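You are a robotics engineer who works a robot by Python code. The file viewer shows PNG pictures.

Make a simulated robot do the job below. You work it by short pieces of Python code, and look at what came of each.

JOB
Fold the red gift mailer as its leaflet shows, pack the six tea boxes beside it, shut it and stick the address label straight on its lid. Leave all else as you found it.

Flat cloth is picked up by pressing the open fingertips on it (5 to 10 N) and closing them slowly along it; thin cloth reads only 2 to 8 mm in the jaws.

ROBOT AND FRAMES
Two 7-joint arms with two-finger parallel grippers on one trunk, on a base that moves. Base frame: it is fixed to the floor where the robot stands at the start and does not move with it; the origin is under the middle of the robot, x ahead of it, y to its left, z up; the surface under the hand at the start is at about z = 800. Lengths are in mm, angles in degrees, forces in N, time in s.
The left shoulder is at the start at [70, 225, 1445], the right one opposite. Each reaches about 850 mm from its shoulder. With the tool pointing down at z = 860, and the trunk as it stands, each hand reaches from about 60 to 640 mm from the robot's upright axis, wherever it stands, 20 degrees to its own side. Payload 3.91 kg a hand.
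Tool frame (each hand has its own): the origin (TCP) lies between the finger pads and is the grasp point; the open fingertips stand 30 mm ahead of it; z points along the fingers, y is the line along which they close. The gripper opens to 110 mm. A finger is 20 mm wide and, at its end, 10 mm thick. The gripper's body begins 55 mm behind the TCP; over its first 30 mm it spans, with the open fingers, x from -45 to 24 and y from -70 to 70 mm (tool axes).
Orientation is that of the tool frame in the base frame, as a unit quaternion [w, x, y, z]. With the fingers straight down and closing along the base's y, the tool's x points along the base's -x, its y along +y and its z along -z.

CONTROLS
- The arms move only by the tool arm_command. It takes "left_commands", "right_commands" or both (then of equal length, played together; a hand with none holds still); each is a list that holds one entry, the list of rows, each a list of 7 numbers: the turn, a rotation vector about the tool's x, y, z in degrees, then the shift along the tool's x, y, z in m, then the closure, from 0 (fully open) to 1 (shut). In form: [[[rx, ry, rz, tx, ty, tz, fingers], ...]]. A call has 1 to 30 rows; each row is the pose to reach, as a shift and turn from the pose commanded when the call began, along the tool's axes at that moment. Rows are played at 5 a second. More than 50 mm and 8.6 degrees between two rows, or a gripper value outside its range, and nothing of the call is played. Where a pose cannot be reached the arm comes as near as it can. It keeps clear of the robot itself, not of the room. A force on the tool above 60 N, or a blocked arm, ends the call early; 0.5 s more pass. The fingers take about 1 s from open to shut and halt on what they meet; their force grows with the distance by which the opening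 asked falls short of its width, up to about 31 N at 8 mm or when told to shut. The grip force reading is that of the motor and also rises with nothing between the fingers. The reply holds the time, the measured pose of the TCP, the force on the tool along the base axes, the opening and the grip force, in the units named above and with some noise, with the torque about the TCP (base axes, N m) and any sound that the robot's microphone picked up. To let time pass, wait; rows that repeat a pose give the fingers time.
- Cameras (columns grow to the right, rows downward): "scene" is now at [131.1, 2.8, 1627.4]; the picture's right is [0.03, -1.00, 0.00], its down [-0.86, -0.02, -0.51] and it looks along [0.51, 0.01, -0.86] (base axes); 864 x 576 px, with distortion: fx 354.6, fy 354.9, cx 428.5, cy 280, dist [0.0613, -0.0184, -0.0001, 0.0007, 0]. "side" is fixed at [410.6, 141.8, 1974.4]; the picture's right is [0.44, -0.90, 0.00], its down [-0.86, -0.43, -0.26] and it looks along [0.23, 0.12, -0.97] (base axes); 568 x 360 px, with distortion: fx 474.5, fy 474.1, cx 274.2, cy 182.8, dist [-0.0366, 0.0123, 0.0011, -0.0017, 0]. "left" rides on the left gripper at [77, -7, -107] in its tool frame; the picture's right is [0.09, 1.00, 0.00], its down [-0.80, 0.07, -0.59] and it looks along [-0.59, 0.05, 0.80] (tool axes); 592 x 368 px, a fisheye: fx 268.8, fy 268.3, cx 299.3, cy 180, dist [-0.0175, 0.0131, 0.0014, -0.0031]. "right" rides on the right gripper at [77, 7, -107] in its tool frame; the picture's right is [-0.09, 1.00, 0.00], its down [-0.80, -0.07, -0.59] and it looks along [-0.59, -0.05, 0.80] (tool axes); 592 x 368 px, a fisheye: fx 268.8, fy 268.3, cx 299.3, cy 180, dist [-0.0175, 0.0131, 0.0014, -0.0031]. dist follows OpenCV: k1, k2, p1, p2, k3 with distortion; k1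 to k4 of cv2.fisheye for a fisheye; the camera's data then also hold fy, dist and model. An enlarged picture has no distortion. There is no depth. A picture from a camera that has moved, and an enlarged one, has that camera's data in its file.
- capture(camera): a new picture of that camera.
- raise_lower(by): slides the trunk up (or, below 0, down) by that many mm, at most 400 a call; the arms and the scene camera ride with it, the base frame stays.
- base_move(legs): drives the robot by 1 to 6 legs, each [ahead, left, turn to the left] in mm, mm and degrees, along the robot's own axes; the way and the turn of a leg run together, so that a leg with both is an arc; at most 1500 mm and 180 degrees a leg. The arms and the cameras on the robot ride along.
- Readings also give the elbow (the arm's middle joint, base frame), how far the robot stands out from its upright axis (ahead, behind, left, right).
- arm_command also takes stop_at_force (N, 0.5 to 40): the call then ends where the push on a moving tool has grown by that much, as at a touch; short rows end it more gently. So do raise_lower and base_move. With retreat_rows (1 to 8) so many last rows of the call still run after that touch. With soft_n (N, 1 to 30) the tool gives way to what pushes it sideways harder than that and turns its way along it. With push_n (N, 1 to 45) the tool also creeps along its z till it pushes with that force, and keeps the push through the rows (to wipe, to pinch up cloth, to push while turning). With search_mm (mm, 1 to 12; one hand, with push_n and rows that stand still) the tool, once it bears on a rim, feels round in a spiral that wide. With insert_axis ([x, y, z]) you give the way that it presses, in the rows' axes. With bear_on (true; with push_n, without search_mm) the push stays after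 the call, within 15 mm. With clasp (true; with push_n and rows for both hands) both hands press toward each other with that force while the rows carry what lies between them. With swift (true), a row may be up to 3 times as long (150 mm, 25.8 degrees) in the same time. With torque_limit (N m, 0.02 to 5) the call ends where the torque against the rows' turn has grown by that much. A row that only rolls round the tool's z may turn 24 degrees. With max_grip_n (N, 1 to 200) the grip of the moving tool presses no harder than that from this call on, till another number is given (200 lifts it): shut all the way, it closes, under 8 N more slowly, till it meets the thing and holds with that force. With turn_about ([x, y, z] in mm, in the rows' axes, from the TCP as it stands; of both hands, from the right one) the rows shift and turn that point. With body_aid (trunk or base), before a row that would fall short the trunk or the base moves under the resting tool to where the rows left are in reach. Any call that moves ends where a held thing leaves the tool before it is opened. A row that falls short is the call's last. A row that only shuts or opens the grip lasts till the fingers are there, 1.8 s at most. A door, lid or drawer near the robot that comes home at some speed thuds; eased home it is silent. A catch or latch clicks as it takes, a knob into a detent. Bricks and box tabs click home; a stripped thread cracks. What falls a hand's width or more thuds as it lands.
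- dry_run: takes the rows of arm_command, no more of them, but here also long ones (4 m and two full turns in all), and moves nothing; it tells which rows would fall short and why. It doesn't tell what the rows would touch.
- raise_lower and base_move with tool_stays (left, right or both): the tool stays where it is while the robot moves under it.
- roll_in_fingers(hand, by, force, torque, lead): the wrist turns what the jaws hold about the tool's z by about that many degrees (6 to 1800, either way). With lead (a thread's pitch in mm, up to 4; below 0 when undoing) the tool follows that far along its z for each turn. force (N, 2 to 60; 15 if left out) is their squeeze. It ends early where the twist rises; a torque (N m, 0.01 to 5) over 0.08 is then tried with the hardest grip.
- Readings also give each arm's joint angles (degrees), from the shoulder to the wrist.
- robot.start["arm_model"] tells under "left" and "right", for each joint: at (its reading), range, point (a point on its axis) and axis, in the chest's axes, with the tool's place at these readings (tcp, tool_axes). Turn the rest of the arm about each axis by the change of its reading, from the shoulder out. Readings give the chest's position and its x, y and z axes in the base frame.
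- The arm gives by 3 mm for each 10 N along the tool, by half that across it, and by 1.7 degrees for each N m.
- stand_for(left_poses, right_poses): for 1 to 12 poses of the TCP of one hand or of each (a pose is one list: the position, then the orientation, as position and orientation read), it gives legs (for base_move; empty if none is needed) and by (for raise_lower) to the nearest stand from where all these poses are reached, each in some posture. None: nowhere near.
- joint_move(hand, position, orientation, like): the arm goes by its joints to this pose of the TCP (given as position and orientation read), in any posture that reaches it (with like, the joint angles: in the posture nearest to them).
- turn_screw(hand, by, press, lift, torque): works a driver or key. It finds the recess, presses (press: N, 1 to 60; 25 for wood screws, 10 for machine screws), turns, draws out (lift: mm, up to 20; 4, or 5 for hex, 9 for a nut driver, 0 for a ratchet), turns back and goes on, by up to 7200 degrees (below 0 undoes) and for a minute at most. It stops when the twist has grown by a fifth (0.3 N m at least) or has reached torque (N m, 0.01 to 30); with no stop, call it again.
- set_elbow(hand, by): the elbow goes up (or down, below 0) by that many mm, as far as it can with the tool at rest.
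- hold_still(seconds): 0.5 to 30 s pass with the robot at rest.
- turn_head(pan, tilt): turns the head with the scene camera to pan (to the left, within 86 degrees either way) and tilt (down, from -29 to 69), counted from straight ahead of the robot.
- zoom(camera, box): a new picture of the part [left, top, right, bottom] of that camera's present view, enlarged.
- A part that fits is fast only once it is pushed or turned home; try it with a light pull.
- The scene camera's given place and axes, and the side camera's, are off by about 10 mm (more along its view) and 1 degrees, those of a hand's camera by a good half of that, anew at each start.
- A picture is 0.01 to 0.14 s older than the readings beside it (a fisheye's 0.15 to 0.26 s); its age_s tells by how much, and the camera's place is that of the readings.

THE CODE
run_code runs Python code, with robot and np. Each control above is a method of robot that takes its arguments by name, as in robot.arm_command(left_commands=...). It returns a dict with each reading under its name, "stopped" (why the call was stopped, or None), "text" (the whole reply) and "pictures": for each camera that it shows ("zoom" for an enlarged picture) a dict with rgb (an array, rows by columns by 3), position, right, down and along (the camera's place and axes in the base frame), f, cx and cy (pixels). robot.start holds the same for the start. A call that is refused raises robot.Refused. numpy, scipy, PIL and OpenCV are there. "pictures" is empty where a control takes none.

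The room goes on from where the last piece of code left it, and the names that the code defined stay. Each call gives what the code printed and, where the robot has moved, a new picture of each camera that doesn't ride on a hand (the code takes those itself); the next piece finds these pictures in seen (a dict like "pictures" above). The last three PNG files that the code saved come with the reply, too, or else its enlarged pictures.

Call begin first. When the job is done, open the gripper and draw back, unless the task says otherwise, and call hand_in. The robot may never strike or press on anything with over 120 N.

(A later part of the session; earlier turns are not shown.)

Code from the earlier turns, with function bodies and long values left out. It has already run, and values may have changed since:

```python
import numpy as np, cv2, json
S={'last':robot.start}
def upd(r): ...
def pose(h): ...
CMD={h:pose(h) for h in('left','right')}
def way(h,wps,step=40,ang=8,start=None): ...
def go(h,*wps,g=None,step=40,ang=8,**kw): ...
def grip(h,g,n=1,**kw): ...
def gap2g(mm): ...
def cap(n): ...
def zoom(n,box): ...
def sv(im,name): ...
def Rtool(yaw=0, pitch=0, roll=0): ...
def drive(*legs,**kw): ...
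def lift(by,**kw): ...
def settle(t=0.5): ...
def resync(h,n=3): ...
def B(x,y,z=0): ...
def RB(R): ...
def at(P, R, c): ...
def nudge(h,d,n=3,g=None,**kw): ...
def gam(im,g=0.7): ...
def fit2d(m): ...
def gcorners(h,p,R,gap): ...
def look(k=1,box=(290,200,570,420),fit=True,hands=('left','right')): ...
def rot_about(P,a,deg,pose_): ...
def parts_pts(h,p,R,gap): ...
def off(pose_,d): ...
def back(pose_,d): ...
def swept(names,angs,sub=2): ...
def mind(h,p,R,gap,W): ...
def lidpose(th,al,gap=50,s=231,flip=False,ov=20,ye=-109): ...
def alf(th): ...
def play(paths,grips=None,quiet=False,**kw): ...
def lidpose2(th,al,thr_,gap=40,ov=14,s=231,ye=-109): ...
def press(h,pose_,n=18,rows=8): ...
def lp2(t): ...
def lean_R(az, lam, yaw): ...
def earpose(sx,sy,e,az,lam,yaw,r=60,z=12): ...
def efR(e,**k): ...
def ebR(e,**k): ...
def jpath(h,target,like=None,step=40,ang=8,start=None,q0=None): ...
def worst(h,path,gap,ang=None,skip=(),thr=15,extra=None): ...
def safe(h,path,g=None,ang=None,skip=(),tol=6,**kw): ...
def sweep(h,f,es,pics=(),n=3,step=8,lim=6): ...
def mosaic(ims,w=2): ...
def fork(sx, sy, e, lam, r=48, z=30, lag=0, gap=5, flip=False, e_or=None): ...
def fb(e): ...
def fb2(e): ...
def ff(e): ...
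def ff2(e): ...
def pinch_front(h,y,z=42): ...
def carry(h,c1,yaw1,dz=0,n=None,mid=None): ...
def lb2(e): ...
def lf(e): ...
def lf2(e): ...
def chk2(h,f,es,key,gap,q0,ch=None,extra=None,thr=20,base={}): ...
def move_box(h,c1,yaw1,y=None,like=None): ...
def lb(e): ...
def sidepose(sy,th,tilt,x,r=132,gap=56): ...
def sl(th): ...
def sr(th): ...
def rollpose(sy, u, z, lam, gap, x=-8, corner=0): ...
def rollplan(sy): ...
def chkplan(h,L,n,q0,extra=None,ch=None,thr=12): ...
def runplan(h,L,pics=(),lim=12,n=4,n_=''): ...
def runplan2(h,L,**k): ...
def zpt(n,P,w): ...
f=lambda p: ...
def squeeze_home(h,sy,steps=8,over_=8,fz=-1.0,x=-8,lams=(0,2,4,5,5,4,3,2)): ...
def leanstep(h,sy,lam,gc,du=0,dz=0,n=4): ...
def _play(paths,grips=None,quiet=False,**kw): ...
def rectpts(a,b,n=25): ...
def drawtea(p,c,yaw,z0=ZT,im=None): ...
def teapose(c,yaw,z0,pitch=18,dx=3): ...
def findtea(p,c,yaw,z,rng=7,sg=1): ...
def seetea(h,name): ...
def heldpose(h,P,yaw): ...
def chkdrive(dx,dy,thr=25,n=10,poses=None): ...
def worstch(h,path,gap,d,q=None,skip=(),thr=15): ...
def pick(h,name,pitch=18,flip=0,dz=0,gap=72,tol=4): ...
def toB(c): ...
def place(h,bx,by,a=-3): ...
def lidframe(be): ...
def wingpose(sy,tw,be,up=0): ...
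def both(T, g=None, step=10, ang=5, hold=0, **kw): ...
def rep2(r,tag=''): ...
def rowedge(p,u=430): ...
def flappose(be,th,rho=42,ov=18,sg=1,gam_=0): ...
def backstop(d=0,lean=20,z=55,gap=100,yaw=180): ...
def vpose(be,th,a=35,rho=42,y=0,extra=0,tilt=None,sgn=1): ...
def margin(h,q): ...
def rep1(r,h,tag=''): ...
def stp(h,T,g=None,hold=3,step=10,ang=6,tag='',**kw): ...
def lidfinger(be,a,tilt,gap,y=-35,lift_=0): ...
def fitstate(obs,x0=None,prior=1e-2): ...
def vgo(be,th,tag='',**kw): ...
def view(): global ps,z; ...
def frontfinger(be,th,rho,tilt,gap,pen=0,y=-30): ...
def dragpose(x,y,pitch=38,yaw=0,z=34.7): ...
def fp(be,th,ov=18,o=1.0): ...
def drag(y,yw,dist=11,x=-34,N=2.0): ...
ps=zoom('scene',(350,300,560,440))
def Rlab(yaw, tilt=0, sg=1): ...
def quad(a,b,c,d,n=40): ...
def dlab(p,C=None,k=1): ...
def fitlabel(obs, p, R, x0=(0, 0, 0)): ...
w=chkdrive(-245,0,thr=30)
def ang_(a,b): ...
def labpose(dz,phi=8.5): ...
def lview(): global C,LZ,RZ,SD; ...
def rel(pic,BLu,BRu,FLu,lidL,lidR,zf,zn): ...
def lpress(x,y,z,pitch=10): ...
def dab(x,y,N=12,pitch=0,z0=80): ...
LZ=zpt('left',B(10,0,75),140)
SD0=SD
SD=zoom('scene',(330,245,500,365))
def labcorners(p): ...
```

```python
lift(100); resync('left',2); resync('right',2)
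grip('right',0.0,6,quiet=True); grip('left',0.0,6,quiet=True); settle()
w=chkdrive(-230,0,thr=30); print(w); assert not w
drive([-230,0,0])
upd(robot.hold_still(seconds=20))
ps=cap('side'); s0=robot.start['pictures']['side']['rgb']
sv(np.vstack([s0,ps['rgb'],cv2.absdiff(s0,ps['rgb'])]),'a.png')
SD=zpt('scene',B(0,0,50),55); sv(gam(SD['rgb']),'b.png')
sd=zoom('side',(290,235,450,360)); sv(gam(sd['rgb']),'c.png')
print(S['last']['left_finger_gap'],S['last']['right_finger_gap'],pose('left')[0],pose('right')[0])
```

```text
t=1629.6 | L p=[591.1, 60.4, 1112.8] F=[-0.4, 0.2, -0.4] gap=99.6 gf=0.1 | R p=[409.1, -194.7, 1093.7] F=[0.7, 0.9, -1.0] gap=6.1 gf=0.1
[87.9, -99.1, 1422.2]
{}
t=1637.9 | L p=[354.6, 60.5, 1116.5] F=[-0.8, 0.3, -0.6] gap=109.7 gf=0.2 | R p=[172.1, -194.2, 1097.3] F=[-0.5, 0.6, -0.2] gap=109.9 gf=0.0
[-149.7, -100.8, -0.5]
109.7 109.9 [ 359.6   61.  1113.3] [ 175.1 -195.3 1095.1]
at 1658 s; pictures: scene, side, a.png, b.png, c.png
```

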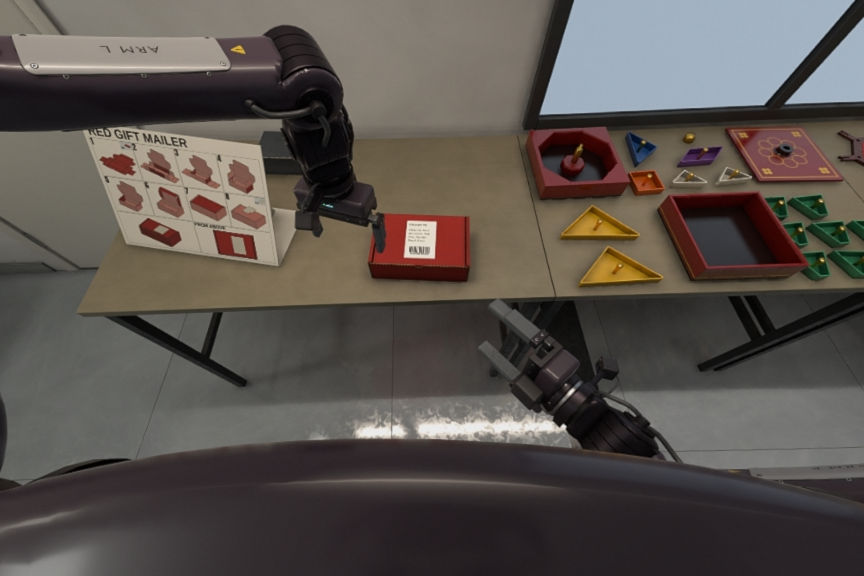

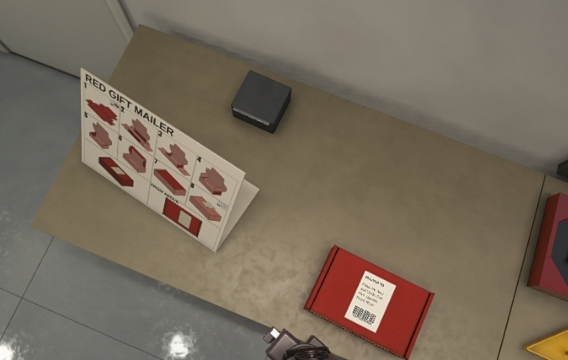

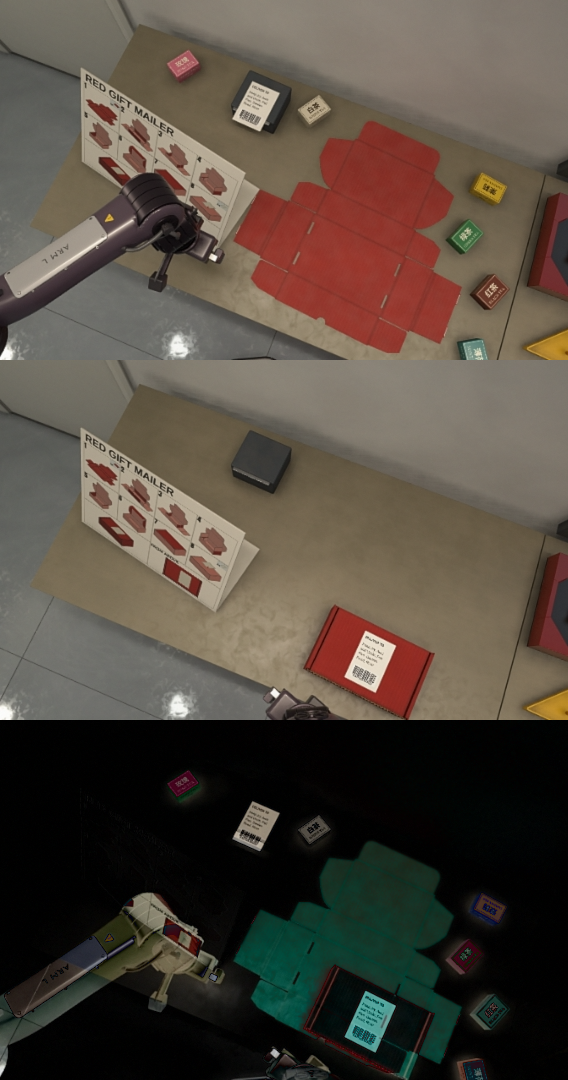

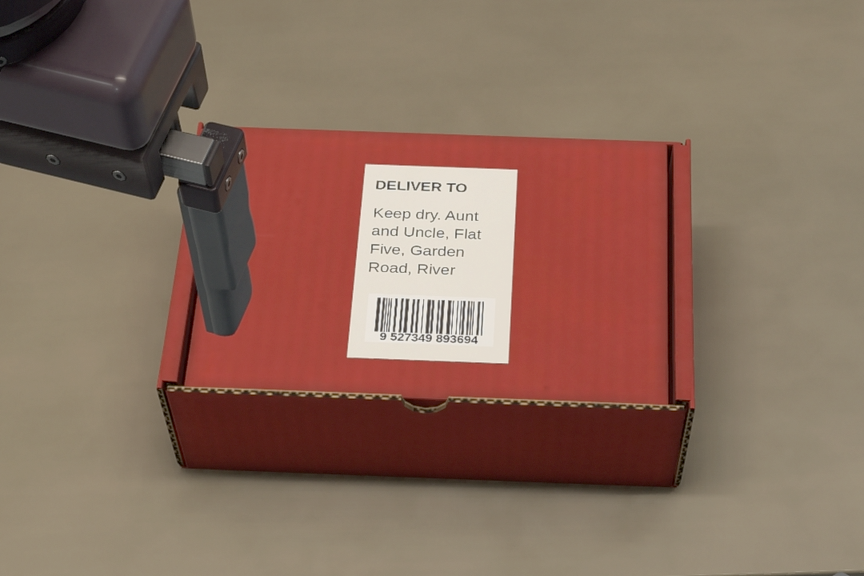

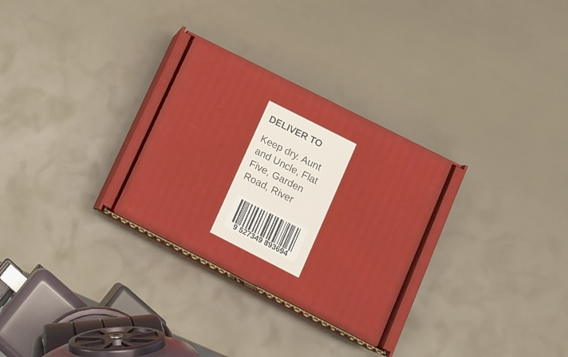

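Request:
hand_in()

```text
Handed in.
```

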